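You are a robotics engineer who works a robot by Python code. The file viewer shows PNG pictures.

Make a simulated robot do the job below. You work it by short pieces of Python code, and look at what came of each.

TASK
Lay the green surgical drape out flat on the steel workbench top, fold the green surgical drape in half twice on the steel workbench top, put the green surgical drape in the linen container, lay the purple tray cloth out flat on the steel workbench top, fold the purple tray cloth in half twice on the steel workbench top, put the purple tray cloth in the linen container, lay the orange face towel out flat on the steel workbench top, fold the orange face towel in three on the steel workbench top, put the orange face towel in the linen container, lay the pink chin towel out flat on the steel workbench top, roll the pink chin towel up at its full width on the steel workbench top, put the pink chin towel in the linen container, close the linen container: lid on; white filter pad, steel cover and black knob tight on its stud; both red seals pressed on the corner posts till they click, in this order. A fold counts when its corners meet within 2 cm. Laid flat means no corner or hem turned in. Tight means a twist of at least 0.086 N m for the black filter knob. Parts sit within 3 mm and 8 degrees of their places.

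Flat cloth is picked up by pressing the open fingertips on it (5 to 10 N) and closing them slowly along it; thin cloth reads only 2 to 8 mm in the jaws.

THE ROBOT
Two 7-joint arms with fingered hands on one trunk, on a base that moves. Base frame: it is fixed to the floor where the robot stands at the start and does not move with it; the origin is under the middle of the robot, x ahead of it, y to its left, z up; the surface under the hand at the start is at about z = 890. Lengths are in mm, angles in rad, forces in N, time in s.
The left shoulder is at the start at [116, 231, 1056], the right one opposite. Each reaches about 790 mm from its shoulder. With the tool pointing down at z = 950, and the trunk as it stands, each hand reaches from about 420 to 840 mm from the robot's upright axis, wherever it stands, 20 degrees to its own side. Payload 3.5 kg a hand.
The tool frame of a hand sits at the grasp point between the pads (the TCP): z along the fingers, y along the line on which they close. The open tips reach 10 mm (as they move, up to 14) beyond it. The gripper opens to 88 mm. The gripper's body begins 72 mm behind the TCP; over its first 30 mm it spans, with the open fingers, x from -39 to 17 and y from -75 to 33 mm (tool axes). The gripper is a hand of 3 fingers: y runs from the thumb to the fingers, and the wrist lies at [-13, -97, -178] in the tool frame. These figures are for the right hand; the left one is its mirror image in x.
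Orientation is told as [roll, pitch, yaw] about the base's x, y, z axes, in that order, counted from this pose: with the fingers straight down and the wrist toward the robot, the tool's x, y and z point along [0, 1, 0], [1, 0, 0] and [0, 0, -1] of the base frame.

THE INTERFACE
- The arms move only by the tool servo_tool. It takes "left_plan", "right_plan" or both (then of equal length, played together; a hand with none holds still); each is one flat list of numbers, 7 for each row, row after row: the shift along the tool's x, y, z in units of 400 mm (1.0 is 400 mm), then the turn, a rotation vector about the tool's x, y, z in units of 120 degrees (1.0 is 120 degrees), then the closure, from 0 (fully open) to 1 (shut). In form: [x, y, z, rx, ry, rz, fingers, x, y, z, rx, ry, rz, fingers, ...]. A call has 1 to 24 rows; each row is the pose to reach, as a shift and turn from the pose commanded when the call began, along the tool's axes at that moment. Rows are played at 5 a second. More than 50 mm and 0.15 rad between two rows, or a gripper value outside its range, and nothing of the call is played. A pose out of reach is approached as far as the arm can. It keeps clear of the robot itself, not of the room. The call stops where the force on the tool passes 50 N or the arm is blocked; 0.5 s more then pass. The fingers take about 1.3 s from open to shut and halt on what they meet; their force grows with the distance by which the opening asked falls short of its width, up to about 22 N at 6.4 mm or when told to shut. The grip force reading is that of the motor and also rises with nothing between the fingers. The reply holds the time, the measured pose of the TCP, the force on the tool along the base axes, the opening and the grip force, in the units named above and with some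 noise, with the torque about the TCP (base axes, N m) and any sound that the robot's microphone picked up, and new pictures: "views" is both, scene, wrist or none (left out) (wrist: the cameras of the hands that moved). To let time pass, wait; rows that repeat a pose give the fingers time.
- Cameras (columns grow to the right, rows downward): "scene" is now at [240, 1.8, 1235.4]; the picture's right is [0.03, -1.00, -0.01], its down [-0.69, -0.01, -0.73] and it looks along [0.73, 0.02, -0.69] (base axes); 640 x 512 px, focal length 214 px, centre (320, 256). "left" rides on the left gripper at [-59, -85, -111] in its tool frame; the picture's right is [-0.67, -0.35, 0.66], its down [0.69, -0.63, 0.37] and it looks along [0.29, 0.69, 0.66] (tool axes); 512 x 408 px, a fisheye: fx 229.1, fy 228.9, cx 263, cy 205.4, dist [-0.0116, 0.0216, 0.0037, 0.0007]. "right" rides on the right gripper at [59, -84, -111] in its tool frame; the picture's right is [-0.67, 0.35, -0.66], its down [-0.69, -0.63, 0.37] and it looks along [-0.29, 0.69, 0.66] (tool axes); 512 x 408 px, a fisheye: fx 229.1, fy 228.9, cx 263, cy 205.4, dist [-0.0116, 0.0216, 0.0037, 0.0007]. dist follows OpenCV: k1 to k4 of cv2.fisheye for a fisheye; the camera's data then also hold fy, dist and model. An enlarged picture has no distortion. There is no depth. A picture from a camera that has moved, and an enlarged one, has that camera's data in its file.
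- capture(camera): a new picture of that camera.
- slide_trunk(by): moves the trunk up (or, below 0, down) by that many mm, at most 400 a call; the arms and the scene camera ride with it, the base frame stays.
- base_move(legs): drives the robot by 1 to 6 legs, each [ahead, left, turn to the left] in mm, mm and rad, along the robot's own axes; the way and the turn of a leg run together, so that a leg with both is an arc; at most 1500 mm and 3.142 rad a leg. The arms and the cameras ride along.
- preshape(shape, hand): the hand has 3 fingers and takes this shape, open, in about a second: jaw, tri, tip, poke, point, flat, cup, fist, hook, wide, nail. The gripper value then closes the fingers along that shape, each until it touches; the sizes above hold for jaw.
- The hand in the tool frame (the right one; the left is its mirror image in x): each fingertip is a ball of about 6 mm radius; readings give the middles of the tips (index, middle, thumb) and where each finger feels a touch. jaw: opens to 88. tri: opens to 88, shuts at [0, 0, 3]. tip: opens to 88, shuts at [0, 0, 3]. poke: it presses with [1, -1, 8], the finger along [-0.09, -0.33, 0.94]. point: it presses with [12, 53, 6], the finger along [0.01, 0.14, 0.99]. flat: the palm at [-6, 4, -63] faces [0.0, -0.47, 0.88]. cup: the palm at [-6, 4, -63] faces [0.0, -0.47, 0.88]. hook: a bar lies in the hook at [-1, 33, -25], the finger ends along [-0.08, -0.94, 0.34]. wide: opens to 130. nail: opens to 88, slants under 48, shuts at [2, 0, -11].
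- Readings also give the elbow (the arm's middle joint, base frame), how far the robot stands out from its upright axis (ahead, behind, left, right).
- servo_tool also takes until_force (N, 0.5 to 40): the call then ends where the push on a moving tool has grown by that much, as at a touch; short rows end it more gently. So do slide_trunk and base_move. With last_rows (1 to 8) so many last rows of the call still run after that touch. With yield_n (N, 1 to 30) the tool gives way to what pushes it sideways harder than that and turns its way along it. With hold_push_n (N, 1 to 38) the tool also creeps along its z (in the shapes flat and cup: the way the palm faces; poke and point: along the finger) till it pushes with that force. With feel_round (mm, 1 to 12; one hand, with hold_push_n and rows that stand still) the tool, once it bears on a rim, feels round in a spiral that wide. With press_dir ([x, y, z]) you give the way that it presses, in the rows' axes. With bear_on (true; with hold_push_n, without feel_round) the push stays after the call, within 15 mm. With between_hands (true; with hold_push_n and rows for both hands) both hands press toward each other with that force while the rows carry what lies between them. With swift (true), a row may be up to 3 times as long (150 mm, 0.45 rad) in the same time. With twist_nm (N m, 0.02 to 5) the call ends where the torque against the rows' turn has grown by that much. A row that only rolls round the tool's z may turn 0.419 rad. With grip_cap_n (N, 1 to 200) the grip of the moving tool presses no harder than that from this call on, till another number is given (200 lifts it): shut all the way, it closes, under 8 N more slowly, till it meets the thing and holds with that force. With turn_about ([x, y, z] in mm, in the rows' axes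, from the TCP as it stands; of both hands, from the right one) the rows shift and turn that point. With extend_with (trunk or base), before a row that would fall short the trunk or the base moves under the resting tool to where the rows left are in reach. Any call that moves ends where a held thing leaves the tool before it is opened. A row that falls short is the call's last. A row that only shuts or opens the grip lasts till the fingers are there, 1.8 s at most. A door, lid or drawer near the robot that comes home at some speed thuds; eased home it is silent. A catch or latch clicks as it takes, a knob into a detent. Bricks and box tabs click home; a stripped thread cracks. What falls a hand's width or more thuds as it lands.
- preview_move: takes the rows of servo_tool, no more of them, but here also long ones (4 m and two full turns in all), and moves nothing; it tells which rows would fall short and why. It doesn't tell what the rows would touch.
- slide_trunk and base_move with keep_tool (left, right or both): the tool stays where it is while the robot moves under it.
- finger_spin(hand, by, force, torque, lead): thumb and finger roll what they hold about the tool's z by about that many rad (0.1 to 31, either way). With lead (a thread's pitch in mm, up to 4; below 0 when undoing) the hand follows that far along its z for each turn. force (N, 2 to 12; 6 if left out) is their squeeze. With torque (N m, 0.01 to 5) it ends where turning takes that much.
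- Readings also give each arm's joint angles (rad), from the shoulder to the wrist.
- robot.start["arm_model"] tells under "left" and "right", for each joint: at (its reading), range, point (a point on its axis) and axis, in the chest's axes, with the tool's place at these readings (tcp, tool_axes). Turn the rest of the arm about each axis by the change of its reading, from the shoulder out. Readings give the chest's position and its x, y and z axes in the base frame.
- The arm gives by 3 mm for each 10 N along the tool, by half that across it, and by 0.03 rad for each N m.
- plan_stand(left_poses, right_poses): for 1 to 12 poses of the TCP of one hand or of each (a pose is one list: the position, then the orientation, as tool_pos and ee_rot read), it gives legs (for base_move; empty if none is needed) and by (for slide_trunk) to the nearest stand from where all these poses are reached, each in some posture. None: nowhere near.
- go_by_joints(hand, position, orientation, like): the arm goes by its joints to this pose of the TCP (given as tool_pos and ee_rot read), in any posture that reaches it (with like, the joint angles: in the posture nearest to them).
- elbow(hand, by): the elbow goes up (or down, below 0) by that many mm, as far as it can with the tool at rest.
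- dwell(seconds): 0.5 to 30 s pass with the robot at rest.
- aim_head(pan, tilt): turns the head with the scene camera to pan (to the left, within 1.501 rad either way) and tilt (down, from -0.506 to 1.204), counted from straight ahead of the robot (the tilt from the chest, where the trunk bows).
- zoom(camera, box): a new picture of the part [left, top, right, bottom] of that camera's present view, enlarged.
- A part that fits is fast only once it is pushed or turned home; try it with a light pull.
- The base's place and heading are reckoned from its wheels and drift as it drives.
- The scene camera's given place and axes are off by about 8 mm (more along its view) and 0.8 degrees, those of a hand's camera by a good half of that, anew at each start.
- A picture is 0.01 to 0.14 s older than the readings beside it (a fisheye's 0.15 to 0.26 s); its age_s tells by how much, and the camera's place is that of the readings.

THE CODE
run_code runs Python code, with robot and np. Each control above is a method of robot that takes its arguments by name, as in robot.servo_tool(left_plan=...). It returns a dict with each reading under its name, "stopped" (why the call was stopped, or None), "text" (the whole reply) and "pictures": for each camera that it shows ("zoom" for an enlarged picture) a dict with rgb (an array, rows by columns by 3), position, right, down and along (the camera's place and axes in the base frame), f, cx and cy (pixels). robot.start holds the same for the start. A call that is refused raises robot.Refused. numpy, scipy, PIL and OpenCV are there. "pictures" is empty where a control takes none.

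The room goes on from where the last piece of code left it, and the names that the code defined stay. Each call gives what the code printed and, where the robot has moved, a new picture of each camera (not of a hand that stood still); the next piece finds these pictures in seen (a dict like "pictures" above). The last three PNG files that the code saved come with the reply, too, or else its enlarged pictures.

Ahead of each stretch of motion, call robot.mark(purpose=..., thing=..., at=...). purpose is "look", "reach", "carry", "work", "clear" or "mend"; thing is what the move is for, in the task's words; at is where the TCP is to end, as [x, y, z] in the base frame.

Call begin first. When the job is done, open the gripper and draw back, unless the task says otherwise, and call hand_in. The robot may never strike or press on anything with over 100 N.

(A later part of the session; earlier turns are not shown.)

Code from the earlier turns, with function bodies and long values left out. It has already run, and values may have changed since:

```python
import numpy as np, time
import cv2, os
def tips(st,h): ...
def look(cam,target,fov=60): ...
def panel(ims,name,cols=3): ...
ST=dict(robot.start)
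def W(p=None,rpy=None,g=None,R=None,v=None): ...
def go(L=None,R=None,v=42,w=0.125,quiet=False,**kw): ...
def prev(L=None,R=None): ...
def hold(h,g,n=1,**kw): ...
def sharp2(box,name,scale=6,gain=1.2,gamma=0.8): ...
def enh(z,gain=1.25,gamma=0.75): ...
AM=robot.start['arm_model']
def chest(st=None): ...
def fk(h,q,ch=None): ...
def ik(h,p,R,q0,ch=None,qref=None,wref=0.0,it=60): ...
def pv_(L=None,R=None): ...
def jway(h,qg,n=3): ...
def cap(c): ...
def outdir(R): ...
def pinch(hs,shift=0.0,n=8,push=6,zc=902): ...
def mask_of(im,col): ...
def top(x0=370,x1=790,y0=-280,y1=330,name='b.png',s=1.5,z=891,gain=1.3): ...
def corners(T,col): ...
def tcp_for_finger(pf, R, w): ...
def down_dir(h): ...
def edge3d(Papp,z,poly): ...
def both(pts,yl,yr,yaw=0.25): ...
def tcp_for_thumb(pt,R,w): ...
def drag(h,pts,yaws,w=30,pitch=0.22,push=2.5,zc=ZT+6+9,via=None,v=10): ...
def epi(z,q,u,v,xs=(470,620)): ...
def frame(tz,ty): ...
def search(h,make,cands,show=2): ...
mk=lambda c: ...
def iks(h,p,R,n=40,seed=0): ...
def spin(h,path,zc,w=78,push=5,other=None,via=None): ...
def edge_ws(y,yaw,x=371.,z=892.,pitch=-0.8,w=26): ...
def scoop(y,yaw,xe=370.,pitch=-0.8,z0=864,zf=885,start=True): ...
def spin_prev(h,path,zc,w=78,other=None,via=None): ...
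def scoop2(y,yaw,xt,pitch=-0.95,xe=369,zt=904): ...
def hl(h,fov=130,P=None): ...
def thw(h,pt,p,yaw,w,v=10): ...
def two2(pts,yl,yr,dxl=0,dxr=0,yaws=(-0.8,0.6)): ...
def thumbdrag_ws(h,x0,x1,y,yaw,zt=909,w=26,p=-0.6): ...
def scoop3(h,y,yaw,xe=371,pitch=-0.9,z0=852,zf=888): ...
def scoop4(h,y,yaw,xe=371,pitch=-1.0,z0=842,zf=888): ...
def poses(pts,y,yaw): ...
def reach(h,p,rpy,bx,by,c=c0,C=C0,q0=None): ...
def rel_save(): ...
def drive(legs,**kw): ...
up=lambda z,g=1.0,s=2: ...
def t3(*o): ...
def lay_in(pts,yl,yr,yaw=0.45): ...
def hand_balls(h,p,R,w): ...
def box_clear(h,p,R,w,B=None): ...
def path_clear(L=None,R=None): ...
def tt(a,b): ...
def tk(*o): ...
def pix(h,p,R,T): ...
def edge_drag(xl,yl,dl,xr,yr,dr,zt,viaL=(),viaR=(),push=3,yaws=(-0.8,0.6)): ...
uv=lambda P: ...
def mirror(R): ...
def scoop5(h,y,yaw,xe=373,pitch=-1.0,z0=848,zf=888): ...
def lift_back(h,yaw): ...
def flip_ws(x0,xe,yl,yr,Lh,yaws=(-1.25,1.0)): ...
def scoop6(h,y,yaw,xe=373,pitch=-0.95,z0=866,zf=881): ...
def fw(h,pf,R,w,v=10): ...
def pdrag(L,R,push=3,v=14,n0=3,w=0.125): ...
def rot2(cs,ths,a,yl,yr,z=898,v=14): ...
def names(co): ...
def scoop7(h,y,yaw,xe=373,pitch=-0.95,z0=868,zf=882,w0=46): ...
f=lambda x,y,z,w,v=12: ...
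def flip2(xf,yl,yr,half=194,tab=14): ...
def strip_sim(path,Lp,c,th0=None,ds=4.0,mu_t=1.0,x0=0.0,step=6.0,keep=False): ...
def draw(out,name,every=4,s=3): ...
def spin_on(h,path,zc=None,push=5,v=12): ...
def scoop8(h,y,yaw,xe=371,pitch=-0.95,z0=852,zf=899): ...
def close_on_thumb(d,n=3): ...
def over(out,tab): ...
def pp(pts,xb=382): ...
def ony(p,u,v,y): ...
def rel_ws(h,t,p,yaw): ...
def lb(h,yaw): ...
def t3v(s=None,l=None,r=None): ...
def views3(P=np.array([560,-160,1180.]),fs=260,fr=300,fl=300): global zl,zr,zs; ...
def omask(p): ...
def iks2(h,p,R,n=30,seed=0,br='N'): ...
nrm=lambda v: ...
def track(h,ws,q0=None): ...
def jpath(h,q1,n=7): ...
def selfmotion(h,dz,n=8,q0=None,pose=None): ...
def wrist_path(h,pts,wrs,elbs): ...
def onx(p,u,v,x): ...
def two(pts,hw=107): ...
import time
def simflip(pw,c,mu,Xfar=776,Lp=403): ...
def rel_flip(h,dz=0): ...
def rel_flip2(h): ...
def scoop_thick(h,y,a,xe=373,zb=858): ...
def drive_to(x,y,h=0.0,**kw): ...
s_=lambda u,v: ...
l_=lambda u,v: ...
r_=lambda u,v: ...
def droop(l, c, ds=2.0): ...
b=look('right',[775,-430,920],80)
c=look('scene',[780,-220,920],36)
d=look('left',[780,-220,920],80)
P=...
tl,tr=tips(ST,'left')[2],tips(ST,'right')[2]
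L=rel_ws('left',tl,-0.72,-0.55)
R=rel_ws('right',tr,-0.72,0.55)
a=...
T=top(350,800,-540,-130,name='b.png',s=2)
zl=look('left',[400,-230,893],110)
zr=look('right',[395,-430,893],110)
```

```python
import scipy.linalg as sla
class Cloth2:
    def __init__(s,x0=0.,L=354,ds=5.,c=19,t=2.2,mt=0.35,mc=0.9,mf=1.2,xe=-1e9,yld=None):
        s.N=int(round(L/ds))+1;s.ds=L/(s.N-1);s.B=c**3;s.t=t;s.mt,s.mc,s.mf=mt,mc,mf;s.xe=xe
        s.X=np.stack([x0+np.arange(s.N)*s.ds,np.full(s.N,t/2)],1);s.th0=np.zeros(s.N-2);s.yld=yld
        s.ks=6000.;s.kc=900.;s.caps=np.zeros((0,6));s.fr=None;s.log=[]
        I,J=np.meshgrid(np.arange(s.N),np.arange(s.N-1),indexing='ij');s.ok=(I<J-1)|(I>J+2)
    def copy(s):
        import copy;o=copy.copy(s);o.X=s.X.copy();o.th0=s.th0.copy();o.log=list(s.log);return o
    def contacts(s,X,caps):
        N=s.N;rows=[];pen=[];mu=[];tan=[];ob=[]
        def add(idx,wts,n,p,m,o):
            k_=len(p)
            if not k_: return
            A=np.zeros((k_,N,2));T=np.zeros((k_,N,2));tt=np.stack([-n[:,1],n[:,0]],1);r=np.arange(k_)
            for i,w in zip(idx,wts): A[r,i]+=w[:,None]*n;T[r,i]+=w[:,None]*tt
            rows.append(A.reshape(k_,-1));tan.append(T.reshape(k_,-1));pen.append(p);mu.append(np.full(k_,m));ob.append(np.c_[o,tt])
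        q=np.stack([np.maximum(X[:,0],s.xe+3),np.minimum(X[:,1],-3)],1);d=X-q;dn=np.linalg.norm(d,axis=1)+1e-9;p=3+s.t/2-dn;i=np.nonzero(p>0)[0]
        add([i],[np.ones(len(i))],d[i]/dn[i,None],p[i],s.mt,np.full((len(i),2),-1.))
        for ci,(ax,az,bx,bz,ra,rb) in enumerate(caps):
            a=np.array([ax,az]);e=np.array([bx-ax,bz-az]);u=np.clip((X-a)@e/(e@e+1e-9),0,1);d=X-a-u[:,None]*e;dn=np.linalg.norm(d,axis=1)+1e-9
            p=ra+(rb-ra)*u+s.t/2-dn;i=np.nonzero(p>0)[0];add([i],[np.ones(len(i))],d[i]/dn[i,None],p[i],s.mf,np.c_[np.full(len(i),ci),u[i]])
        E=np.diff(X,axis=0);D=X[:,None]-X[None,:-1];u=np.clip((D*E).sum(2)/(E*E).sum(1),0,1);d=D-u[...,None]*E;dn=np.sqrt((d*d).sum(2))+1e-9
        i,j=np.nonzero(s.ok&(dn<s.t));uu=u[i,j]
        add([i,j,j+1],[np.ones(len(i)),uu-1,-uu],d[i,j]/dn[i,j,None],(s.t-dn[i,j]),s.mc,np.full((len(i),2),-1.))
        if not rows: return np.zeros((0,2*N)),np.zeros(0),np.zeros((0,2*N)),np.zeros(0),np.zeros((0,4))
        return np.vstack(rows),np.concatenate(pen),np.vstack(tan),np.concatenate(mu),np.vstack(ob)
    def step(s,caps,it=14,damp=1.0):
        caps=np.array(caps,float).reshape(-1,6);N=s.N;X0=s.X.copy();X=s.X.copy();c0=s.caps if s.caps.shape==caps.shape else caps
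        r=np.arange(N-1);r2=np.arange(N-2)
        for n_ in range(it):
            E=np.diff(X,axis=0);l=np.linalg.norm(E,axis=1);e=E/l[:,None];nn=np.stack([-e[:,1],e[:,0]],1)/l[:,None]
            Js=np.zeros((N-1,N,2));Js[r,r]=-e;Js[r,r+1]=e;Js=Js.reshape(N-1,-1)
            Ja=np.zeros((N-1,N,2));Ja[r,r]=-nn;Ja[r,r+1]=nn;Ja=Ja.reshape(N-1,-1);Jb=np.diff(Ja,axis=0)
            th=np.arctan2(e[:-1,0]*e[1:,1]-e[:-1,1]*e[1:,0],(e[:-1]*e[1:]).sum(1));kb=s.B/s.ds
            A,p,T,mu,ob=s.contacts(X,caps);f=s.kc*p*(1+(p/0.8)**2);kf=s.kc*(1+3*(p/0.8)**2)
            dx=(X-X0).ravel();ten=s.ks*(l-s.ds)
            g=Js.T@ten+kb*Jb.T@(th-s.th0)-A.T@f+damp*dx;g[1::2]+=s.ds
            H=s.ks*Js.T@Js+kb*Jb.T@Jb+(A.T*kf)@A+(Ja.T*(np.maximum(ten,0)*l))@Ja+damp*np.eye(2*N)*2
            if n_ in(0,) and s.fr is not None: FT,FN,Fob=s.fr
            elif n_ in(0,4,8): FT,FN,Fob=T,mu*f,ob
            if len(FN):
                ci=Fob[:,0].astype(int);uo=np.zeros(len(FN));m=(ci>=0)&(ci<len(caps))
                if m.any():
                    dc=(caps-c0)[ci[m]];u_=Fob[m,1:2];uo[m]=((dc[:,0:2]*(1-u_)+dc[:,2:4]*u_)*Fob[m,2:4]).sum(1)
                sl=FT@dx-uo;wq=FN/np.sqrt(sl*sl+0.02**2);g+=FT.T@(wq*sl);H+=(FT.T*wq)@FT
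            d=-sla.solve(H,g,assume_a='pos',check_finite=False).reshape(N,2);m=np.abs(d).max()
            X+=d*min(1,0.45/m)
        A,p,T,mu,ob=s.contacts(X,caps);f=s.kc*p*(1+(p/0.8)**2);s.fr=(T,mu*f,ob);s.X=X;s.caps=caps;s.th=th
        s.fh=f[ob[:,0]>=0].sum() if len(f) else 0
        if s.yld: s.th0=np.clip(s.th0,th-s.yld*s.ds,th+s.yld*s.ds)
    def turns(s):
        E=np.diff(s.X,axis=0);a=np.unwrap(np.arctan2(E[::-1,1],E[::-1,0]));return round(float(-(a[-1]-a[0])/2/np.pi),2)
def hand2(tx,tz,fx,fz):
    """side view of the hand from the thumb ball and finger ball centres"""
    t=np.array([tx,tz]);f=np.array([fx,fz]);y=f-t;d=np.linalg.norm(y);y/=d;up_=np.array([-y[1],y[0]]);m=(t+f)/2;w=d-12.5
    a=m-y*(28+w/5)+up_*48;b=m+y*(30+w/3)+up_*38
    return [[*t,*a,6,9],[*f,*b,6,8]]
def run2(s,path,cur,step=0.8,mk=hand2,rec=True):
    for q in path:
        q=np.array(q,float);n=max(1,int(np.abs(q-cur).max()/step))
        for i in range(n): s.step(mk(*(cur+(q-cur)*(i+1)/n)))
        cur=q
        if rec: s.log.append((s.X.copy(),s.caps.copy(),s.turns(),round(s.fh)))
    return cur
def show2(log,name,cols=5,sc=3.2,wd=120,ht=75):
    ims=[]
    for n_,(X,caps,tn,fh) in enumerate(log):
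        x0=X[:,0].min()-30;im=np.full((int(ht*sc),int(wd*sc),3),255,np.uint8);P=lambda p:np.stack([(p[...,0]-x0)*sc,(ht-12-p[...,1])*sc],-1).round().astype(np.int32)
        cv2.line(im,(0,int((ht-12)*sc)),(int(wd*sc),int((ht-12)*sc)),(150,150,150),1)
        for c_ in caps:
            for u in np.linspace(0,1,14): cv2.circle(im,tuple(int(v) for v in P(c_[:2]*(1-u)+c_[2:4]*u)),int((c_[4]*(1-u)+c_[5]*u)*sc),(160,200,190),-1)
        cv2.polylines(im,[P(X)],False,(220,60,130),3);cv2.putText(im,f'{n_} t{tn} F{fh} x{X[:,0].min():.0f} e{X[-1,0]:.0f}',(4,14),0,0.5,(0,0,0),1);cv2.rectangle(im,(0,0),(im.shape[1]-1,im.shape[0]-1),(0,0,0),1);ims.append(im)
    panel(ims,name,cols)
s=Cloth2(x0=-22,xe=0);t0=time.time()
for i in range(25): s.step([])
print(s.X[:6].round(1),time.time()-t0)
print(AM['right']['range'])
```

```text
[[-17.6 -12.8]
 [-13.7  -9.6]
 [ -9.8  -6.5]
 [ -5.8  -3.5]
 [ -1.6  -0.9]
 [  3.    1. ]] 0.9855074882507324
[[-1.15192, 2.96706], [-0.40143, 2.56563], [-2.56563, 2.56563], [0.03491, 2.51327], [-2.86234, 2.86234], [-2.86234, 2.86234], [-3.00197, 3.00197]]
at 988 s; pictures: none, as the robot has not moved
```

```python
def PP(x,z,p,w):
    y=np.array([np.cos(p),-np.sin(p)])*(w/2+7.0);return [x-y[0],z-y[1],x+y[0],z+y[1]]
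def start(c=19,**kw):
    s=Cloth2(x0=-26,xe=0,c=c,**kw)
    for i in range(20): s.step([])
    cur=np.array([-10,-32,25,18.]);s.caps=np.array(hand2(*cur))
    cur=run2(s,[[-10,9,12,38]],cur,step=1.2);cur=run2(s,[PP(-6,14.7,-0.95,0)],cur)
    return s,cur
t0=time.time();s0,cur0=start()
s=s0.copy();cur=run2(s,[PP(-2,20,-0.6,0),PP(6,22,-0.2,0),PP(13,18,0.2,0),PP(17,13,0.45,0),[14,15,34,9.5],[21,12,52,10],[23,10.5,54,22],[23,10.5,38,18],[23,10.5,35,10.5],[18,24,35,10.5],[-6,22,35,10.5],[-10,6,35,10.5]],cur0)
print(time.time()-t0);show2(s.log,'a.png');s1,cur1=s,cur
```

```text
8.85800552368164
at 988 s; pictures: a.png
```

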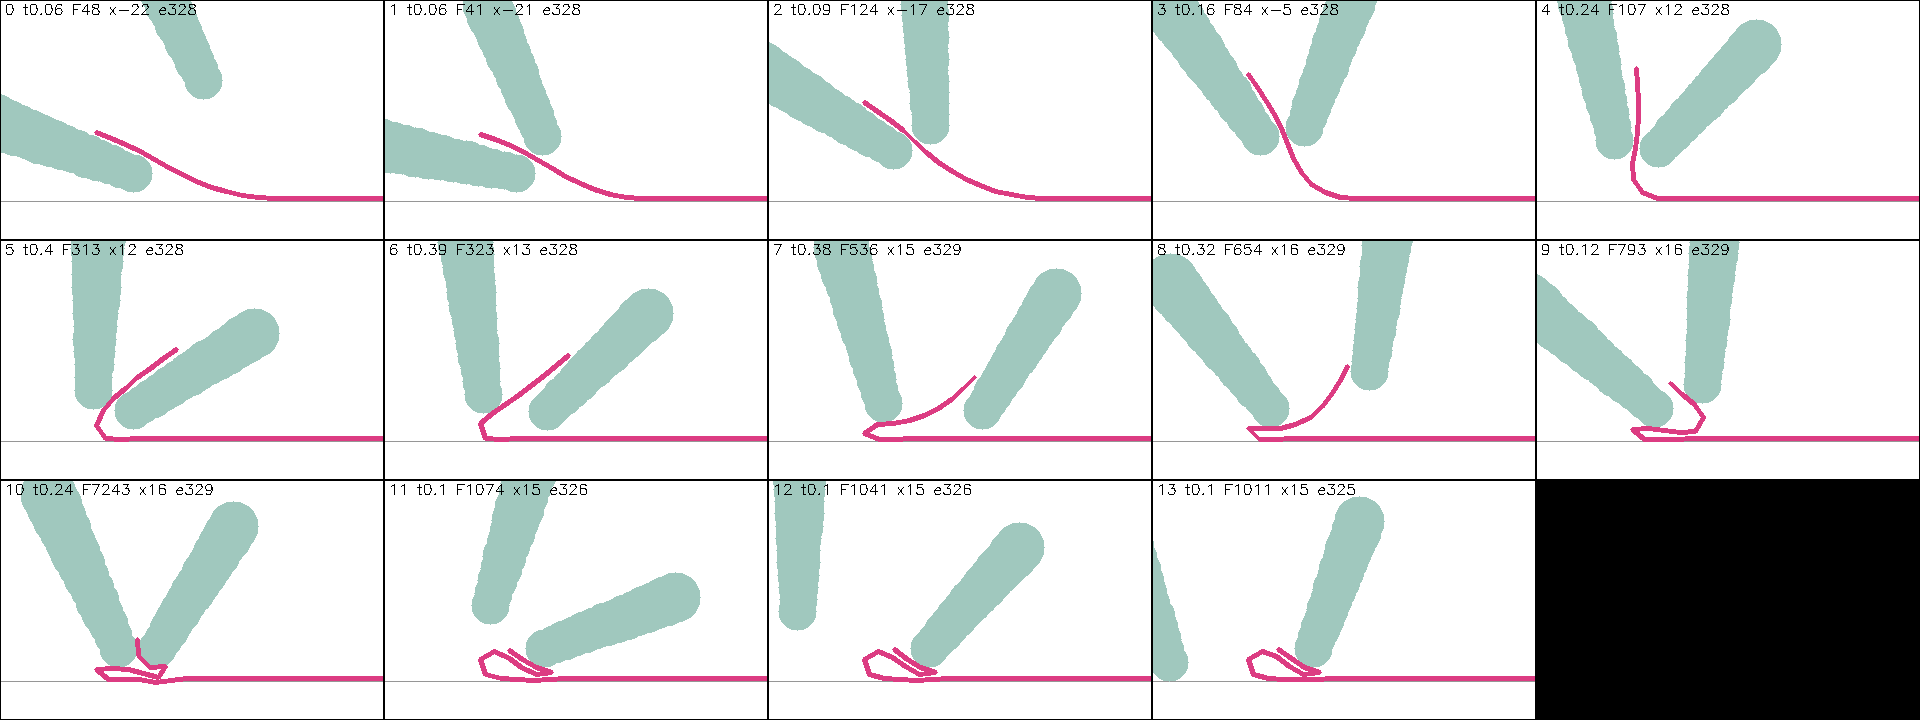

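```python
def start(c=19,oh=22,**kw):
    s=Cloth2(x0=-oh,xe=0,c=c,**kw)
    for i in range(20): s.step([])
    cur=np.array([-9,-28,25,18.]);s.caps=np.array(hand2(*cur))
    cur=run2(s,[[-9,6,12,36]],cur,step=1.2);cur=run2(s,[PP(-5,11.7,-0.95,-1.2)],cur)
    return s,cur
t0=time.time();s0,cur0=start()
s=s0.copy()
cur=run2(s,[PP(0,20,-0.6,-1.2),PP(9,23,-0.2,-1.2),PP(18,19,0.25,-1.2),[13,20,55,18],[22,15,64,22],[27,10.3,62,34],[27,10.3,44,26],[27,10.3,41,10.3],[24,22,41,10.3],[-2,20,41,10.3],[-4,6.5,41,10.3],
            [8,7,41,10.3],[16,11,41,10.3],[23,18,41,10.3]],cur0)
print(time.time()-t0);show2(s.log[1:],'a.png');s1,cur1=s,cur
```

```text
14.01220440864563
at 988 s; pictures: a.png
```

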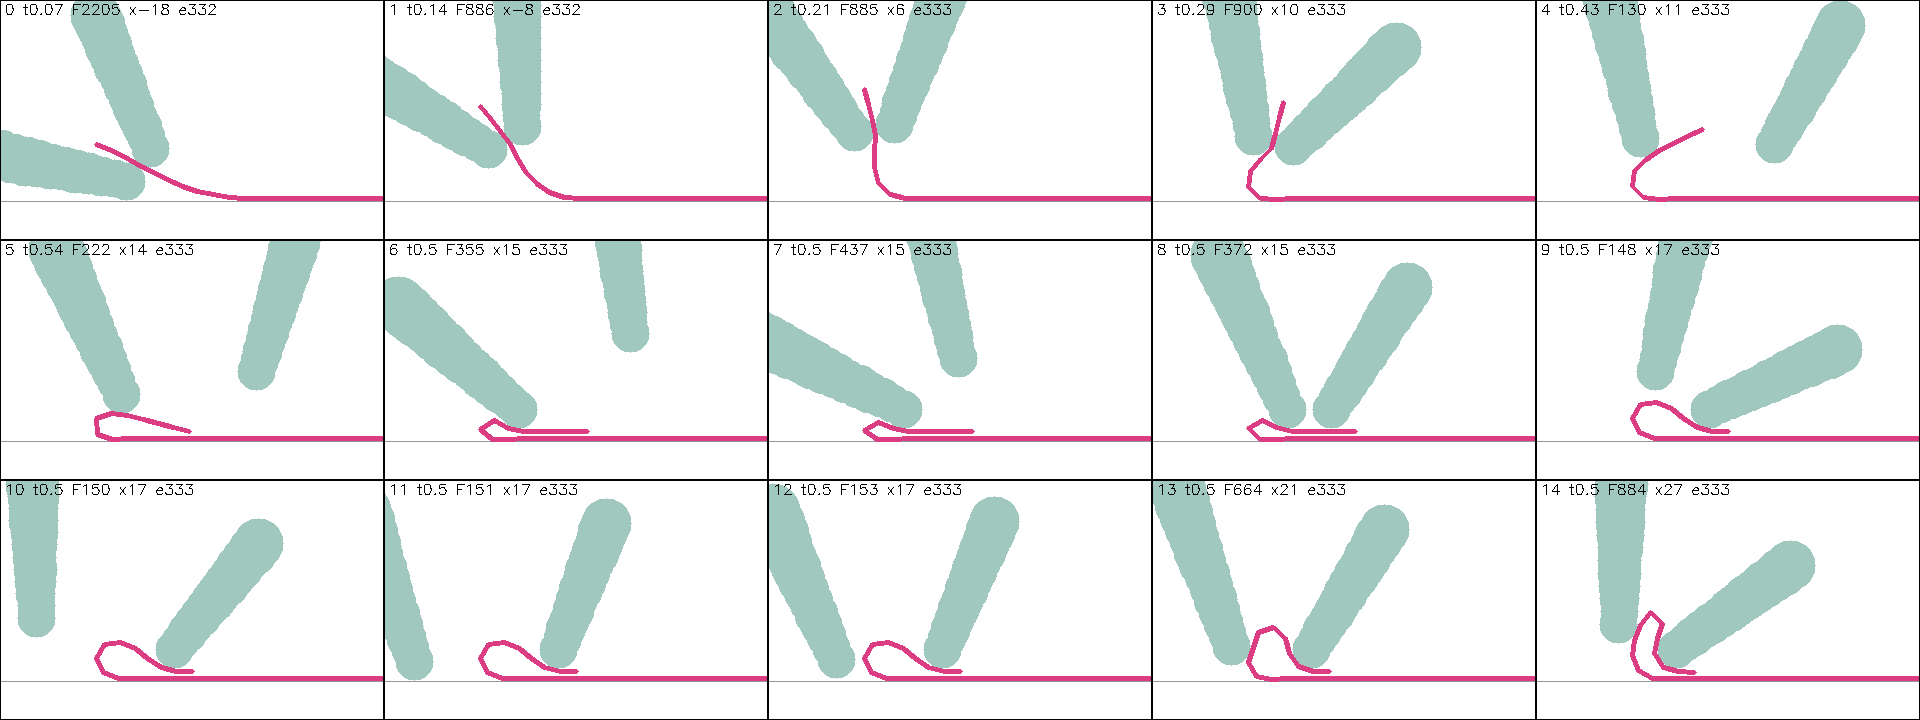

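```python
s=s0.copy();s.log=[]
cur=run2(s,[PP(0,20,-0.6,-1.2),PP(9,23,-0.2,-1.2),PP(18,19,0.25,-1.2),[13,20,55,18],[22,15,64,22],[27,10.3,62,34],[27,10.3,44,26],[27,10.3,42,10.3],[22,20,42,10.3],[2,20,42,10.3],[2,6.5,42,10.3],[10,7,42,10.3]],cur0,step=1.0,rec=False)
s2,cur2=s.copy(),cur.copy();logs=[]
for path in([[17,11,42,10.3],[23,17,46,13],[31,23,62,18],[40,25,75,24],[48,23,85,30]],
            [[17,11,42,10.3],[25,19,42,10.3],[33,22,48,12],[43,19,70,16],[52,14,85,30]],
            [[17,11,42,10.3],[25,19,42,10.3],[30,24,46,17],[40,25,56,17],[50,20,80,20]]):
    s=s2.copy();s.log=[];run2(s,path,cur2.copy());logs+=s.log
show2(logs,'a.png')
```

```text
at 988 s; pictures: a.png
```

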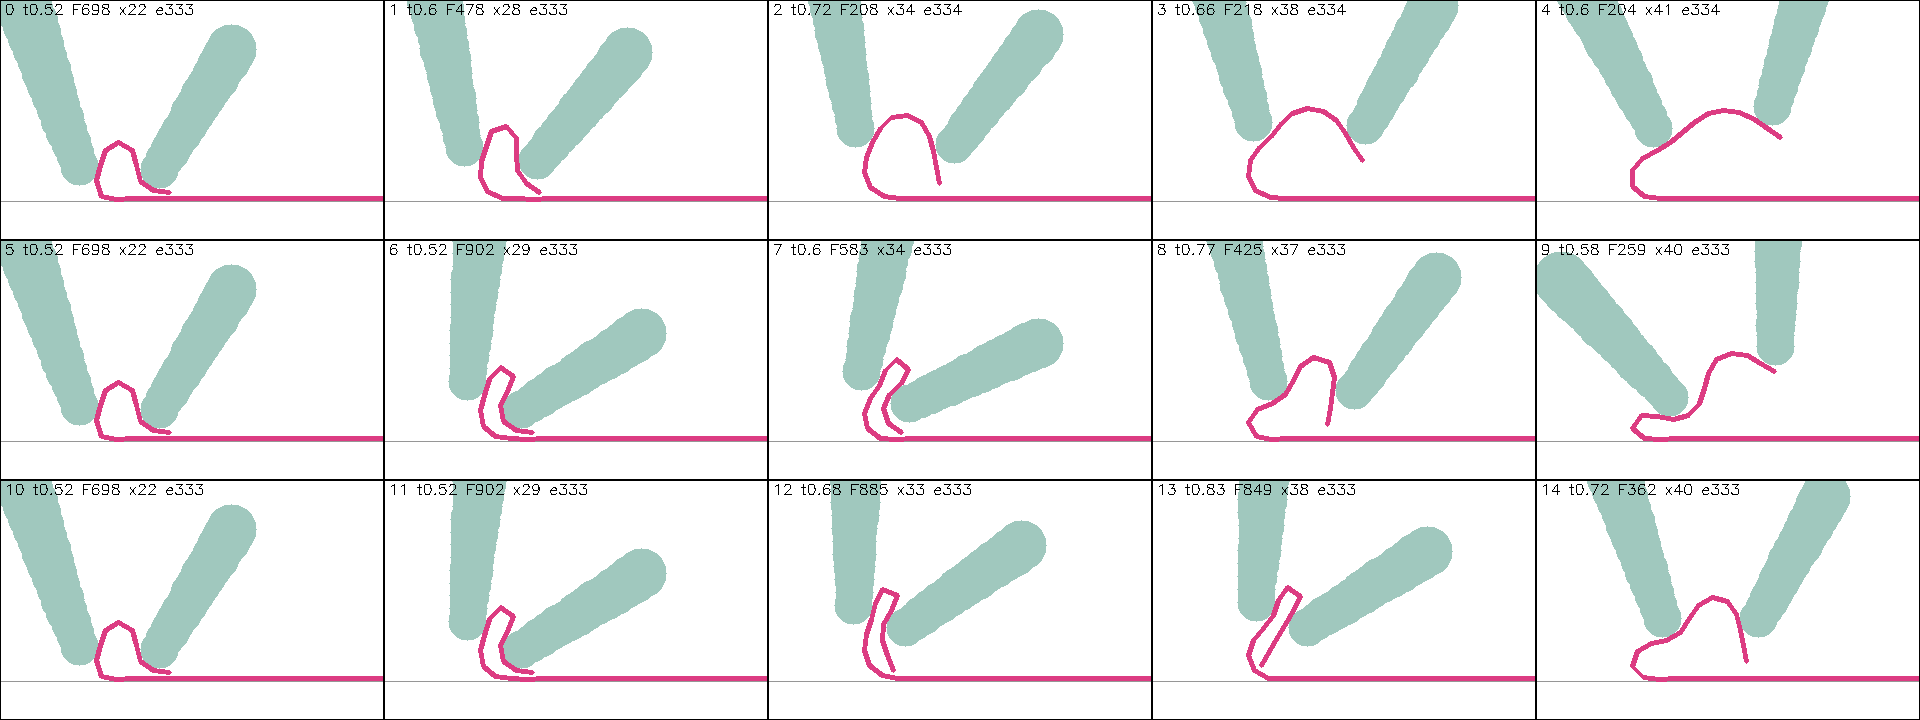

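```python
def spiral(s,a,r0,nb,tail):
    """flat oval start: straight a, inner radius r0, nb half-turn bends, inner straight tail"""
    g=s.t*1.02;segs=[(tail,0)];r=r0
    for i in range(nb):
        segs.append((np.pi*r,1/r));r+=g/2
        if i<nb-1: segs.append((a,0))
    segs.append((1000,0));S=np.r_[0,np.cumsum([l for l,_ in segs])];A=np.r_[0,np.cumsum([l*k_ for l,k_ in segs])]
    u=np.arange(0,s.ds*(s.N-1)+0.2,0.1);an=np.interp(u,S,A)-A[-1];P=np.c_[np.cumsum(np.cos(an))*0.1,np.cumsum(np.sin(an))*0.1]
    X=np.c_[np.interp(np.arange(s.N)*s.ds,u,P[:,0]),np.interp(np.arange(s.N)*s.ds,u,P[:,1])];X[:,1]+=s.t/2-X[-1,1];X[:,0]-=X[:,0].min();s.X=X;return s
logs=[];t0=time.time()
for a,r0,nb,tail in[(55,7,1,55),(70,7,1,70),(25,6,2,25),(35,6,2,35),(45,6,2,45),(15,6,3,15),(25,6,3,25),(35,6,3,35),(15,6,4,15),(25,6,4,25),(15,6,5,15),(25,6,5,25),(15,6,6,15),(25,6,6,25),(8,6,8,8)]:
    s=spiral(Cloth2(ds=5.9),a,r0,nb,tail)
    for i in range(70): s.step([],damp=0.5)
    logs.append((s.X.copy(),s.caps,s.turns(),f'{a},{nb}'))
print(time.time()-t0);show2(logs,'a.png')
```

```text
22.775005340576172
at 988 s; pictures: a.png
```

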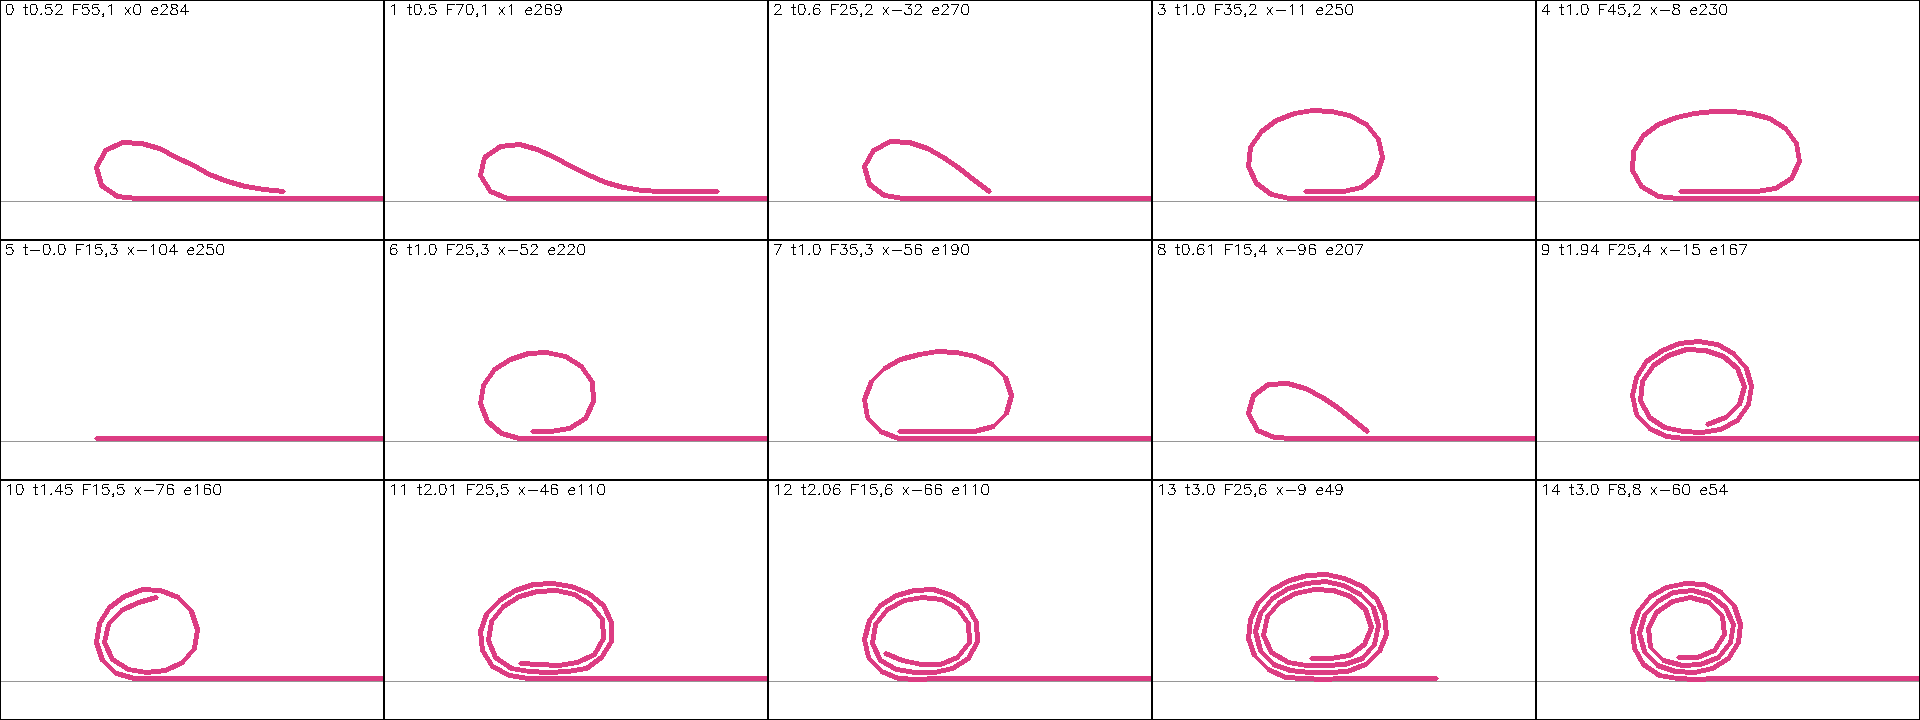

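```python
def plate(x,z,a=0,b=0): return [[x,z+7,x-130,z+7+a,7,7]]
def fold0(a,**kw):
    s=spiral(Cloth2(ds=5.9,**kw),a,7,1,a)
    for i in range(50): s.step([],damp=0.5)
    return s
logs=[];t0=time.time()
for a,mc in[(45,0.9),(55,0.9),(45,0.5)]:
    s=fold0(a,mc=mc);x0=s.X[:,0].min();s.log=[(s.X.copy(),s.caps,s.turns(),a)]
    cur=np.array([x0+22,26.,0,0]);s.caps=np.array(plate(*cur))
    run2(s,[[x0+22,17,0,0],[x0+42,19,0,0],[x0+70,22,0,0],[x0+120,24,0,0]],cur,step=1.0,mk=plate);logs+=s.log
print(time.time()-t0);show2(logs,'a.png')
```

```text
11.004677057266235
at 988 s; pictures: a.png
```

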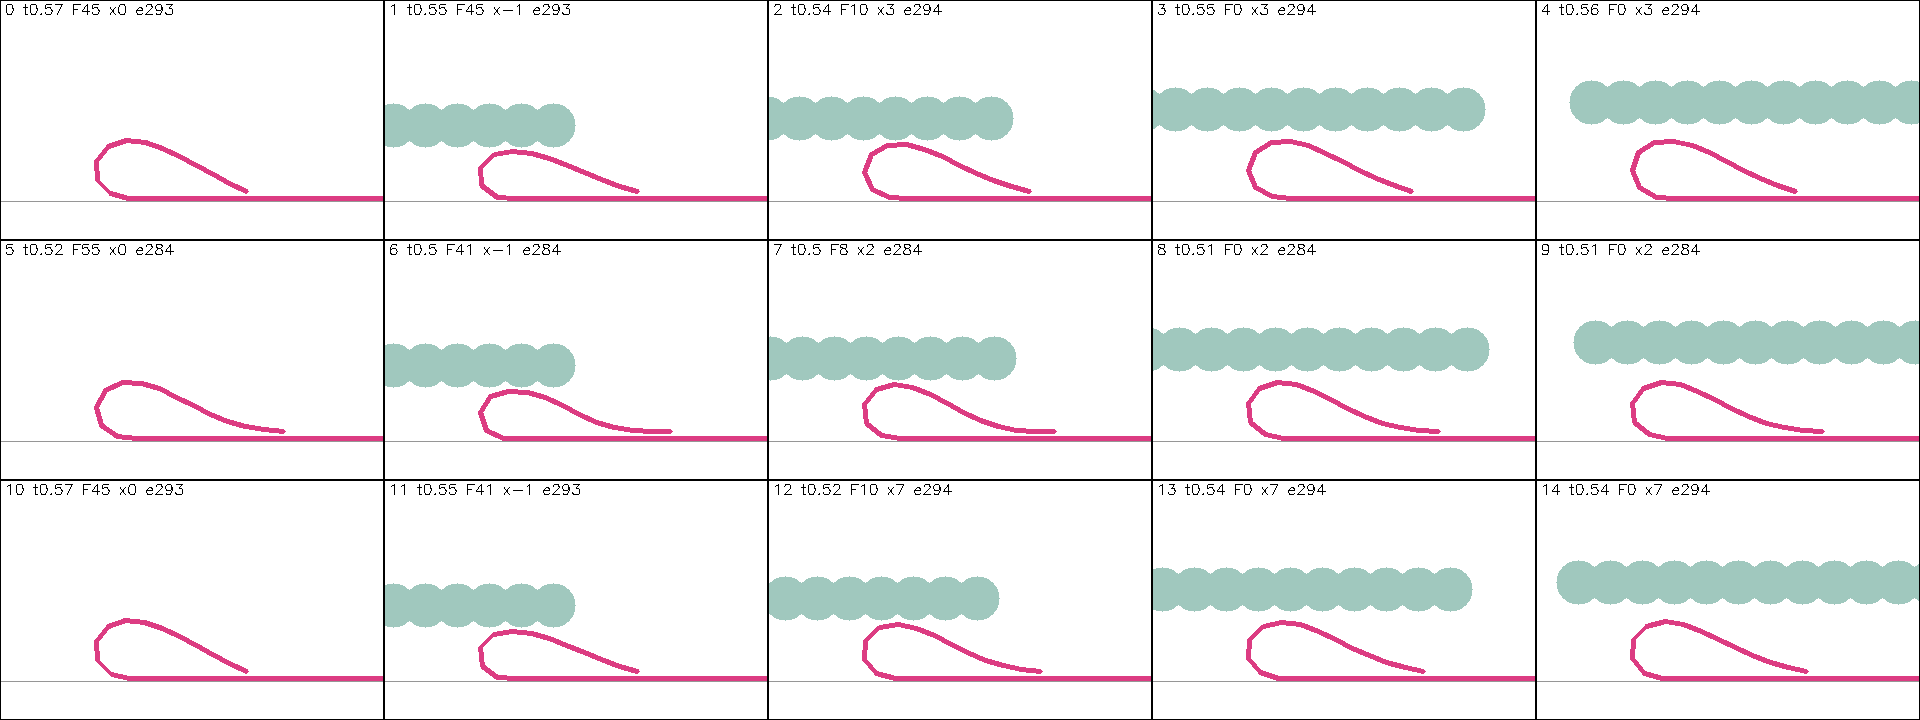

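```python
logs=[];t0=time.time()
for a,mc,pin in[(45,0.9,None),(45,0.9,-1),(45,0.5,-1)]:
    s=fold0(a,mc=mc);x0=s.X[:,0].min();xe_=s.X[0,0];s.log=[]
    F=[x0+85,20] if pin is None else [xe_+pin,10.2]
    cur=np.array([x0-12,7,F[0],F[1]+14]);s.caps=np.array(hand2(*cur))
    cur=run2(s,[[x0-9,6.5,*F]],cur,step=1.0,rec=False)
    run2(s,[[x0+2,9,*F],[x0+12,17,*F],[x0+22,26,F[0]+8,F[1]+2],[x0+34,31,F[0]+28,F[1]+8],[x0+52,31,F[0]+55,F[1]+14]],cur,step=1.0);logs+=s.log
print(time.time()-t0);show2(logs,'a.png')
```

```text
8.654067993164062
at 988 s; pictures: a.png
```

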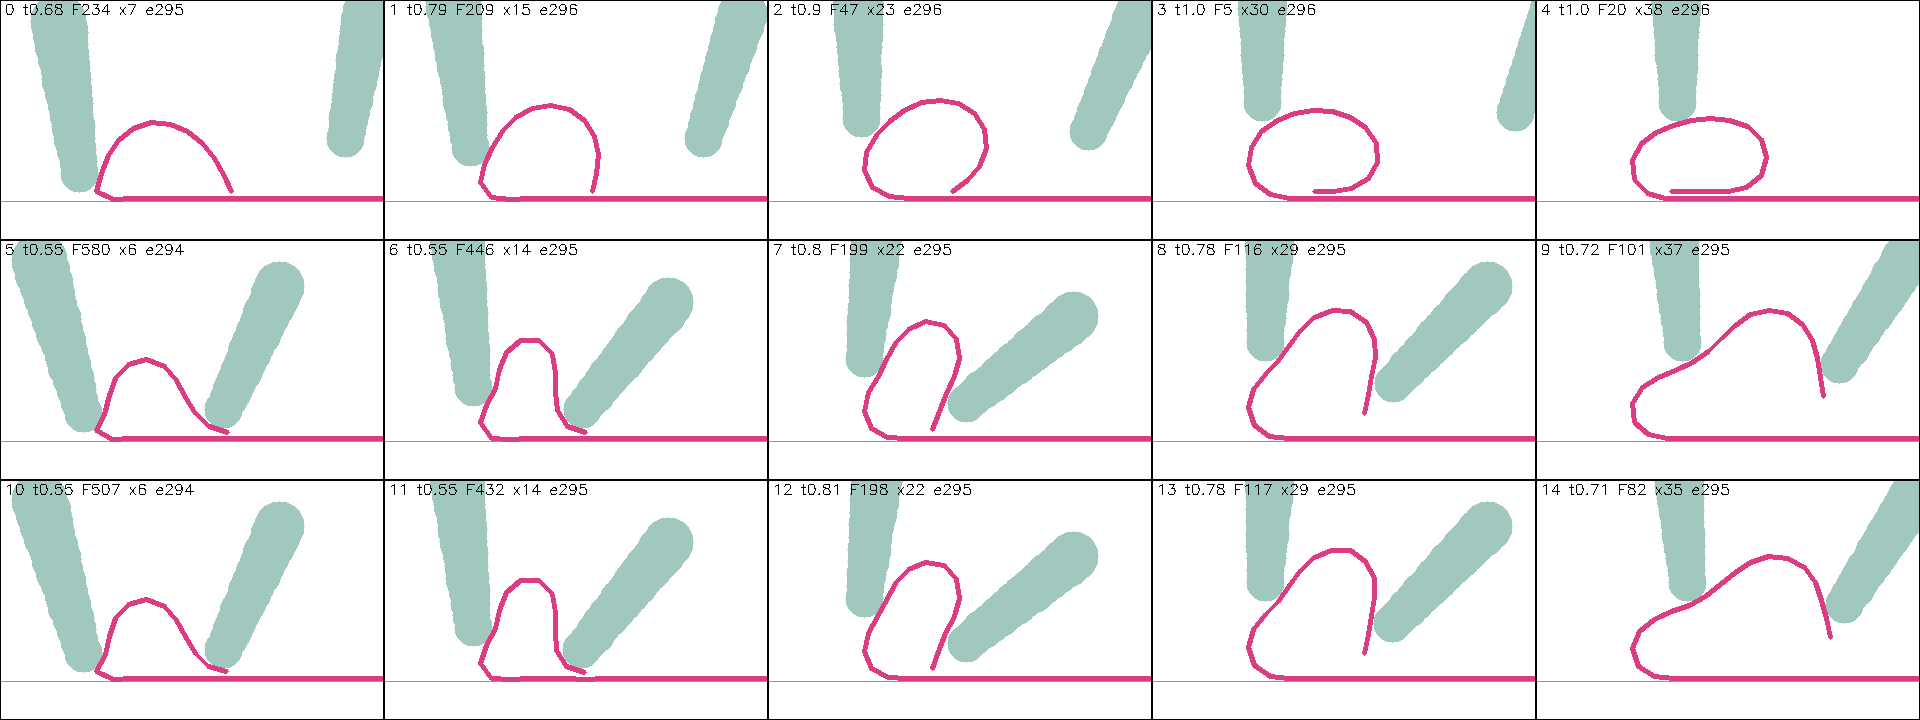

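```python
def tipf(x,z,a,b=0): return [[x,z,x-130*np.cos(a/100),z+130*np.sin(a/100),6.5,7]]
logs=[];t0=time.time()
for a,mc,zl_ in[(45,0.45,7),(45,0.65,7),(55,0.65,7),(55,0.9,7),(70,0.9,7),(45,0.9,11)]:
    s=fold0(a,mc=mc);x0=s.X[:,0].min();s.log=[(s.X.copy(),s.caps,s.turns(),f'{a},{mc},{zl_}')]
    cur=np.array([x0-9,zl_,30,0.]);s.caps=np.array(tipf(*cur))
    run2(s,[[x0+2,zl_+2,30,0],[x0+12,17,28,0],[x0+24,26,22,0],[x0+52,31,10,0]],cur,step=1.0,mk=tipf);logs+=s.log
print(time.time()-t0);show2(logs,'a.png',ht=62)
```

```text
14.405758380889893
at 988 s; pictures: a.png
```

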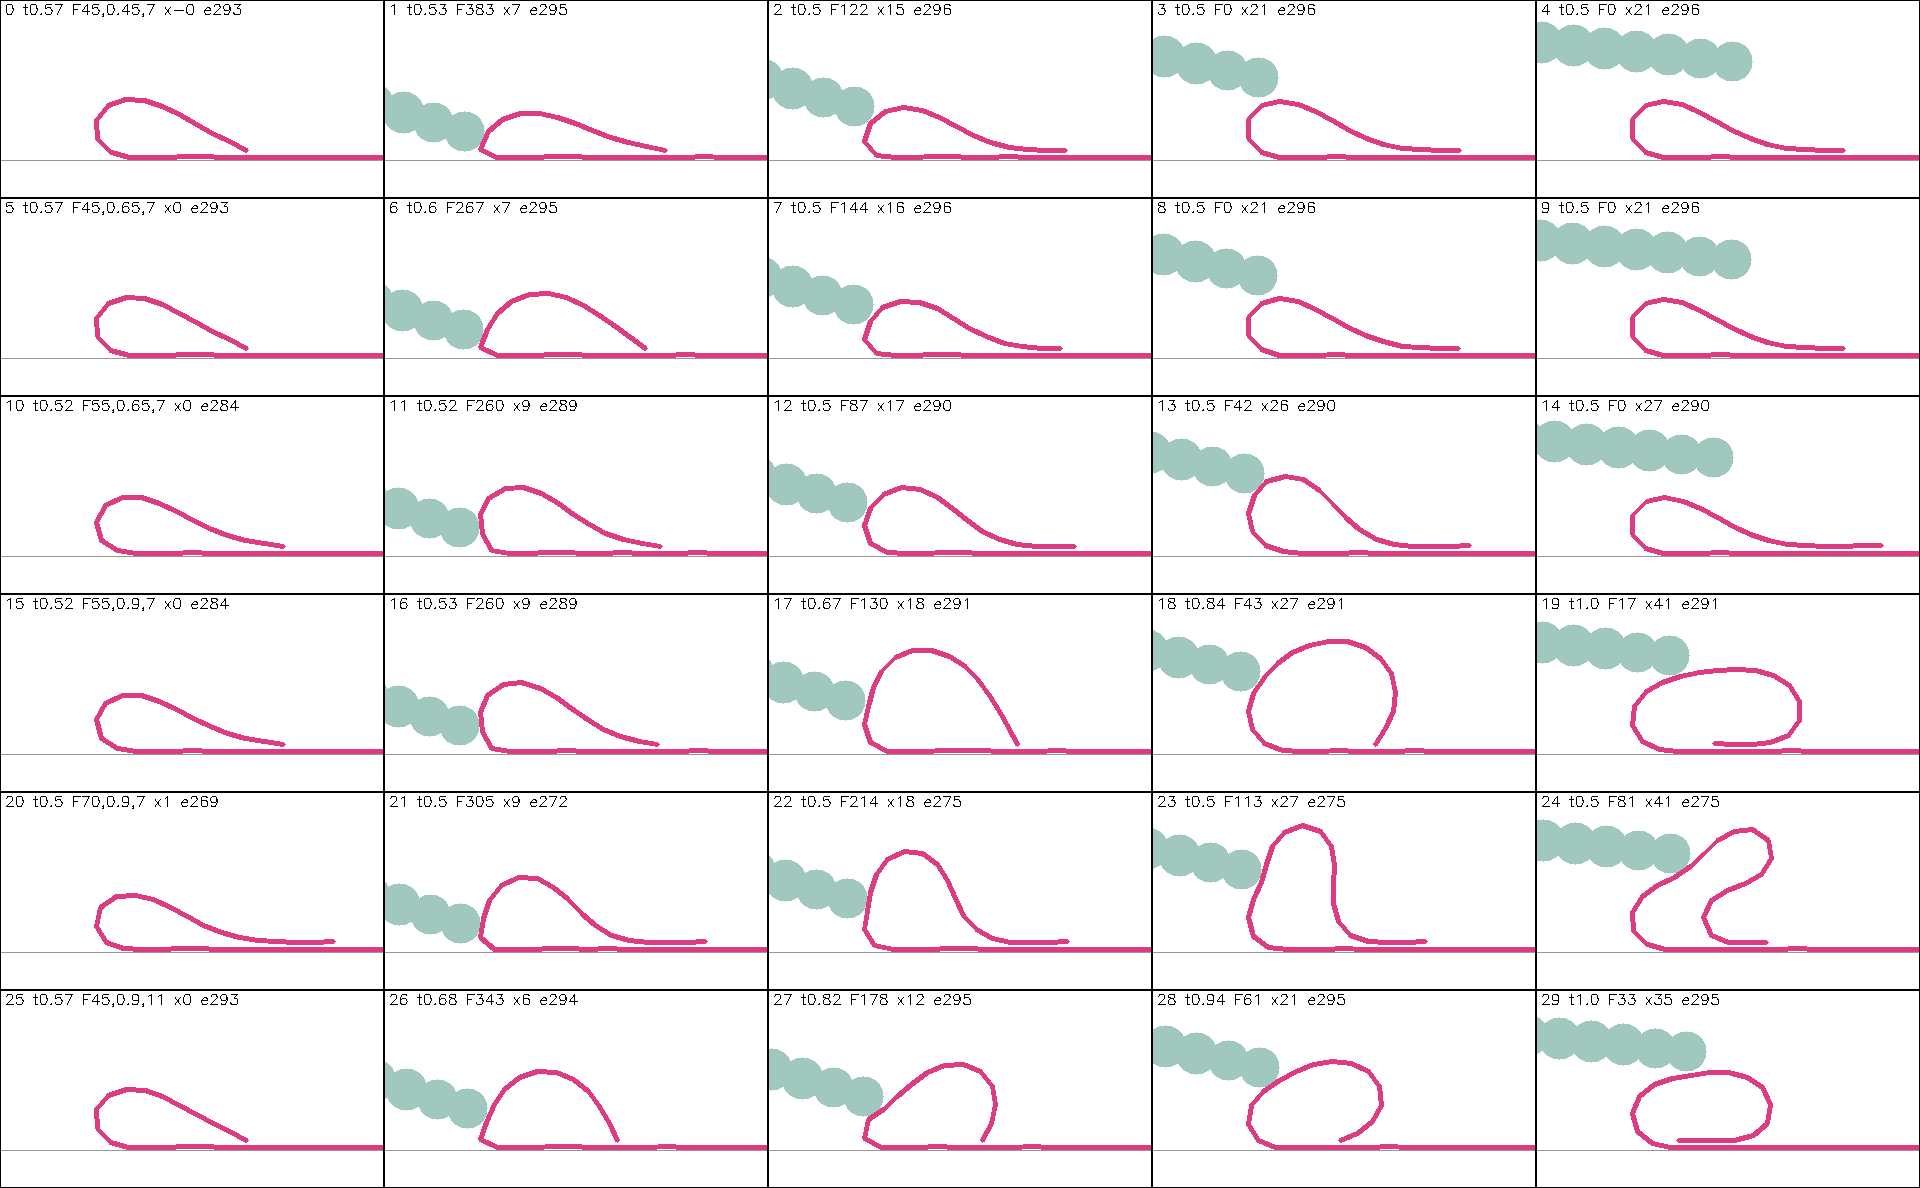

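```python
logs=[];t0=time.time()
for a,mc in[(45,0.35),(45,0.6),(45,0.9),(55,0.6),(62,0.6)]:
    s=fold0(a,mc=mc);x0=s.X[:,0].min();xe_=s.X[0,0];s.log=[]
    F=[xe_+7,8.4]
    cur=np.array([x0-10,10,F[0],F[1]+14]);s.caps=np.array(hand2(*cur))
    cur=run2(s,[[x0-9,10,*F]],cur,step=1.0,rec=False)
    run2(s,[[x0+2,12,*F],[x0+12,17,*F],[x0+20,23,F[0]+22,F[1]+1],[x0+34,29,F[0]+48,F[1]+4],[x0+52,31,F[0]+70,F[1]+14]],cur,step=1.0);logs+=s.log
print(time.time()-t0);show2(logs,'a.png',ht=62)
```

```text
17.768693923950195
at 988 s; pictures: a.png
```

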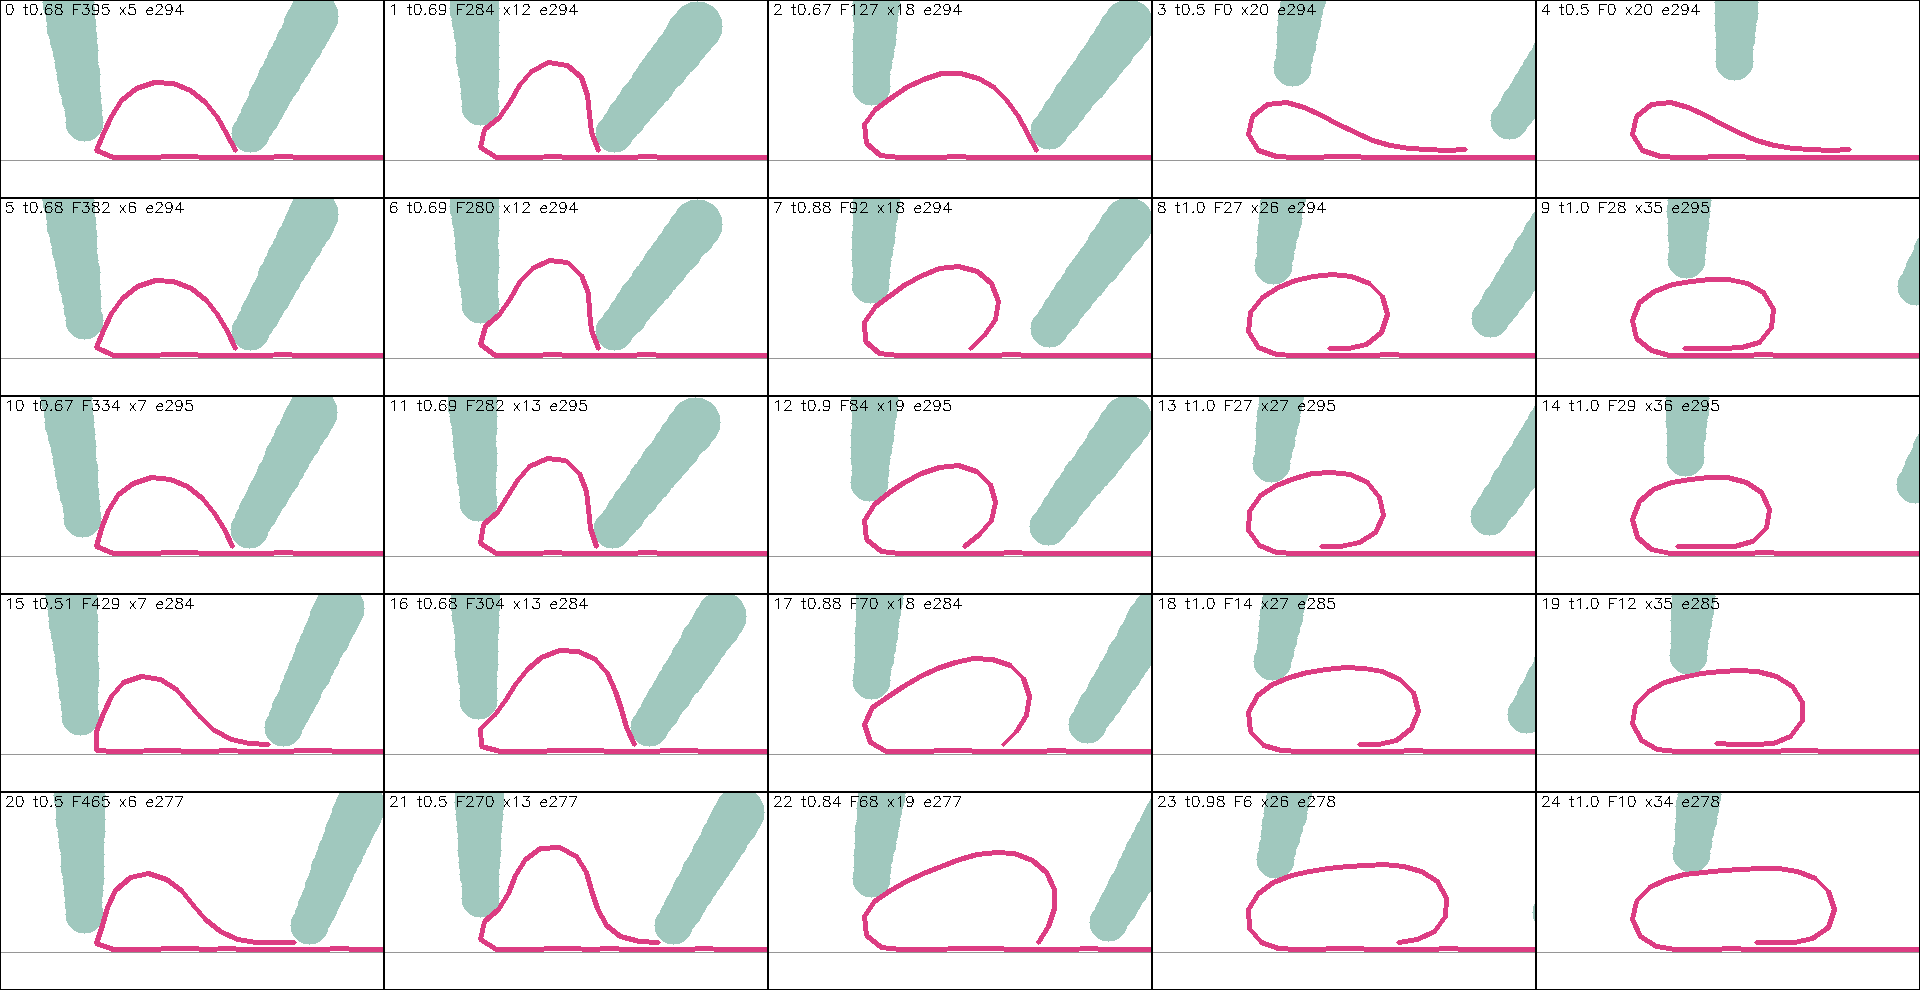

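```python
logs=[];t0=time.time()
for c_ in(15,19,23):
    s,cur=start(c=c_,oh=21,mc=0.7,ds=5.9);s.log=[]
    cur=run2(s,[PP(2,27,-0.6,-1.2),PP(18,39,-0.25,-1.2)],cur,step=1.2,rec=False)
    cur=run2(s,[PP(40,38,0.15,-1.2),PP(58,25,0.42,-1.2),[58,25,100,16],[64,18,104,14],[50,34,104,14]],cur,step=1.2)
    for i in range(30): s.step(s.caps)
    s.log[-1]=(s.X.copy(),s.caps,s.turns(),f'edge{s.X[0,0]:.0f}');logs+=s.log
print(time.time()-t0);show2(logs,'a.png',ht=70)
```

```text
15.509294033050537
at 988 s; pictures: a.png
```

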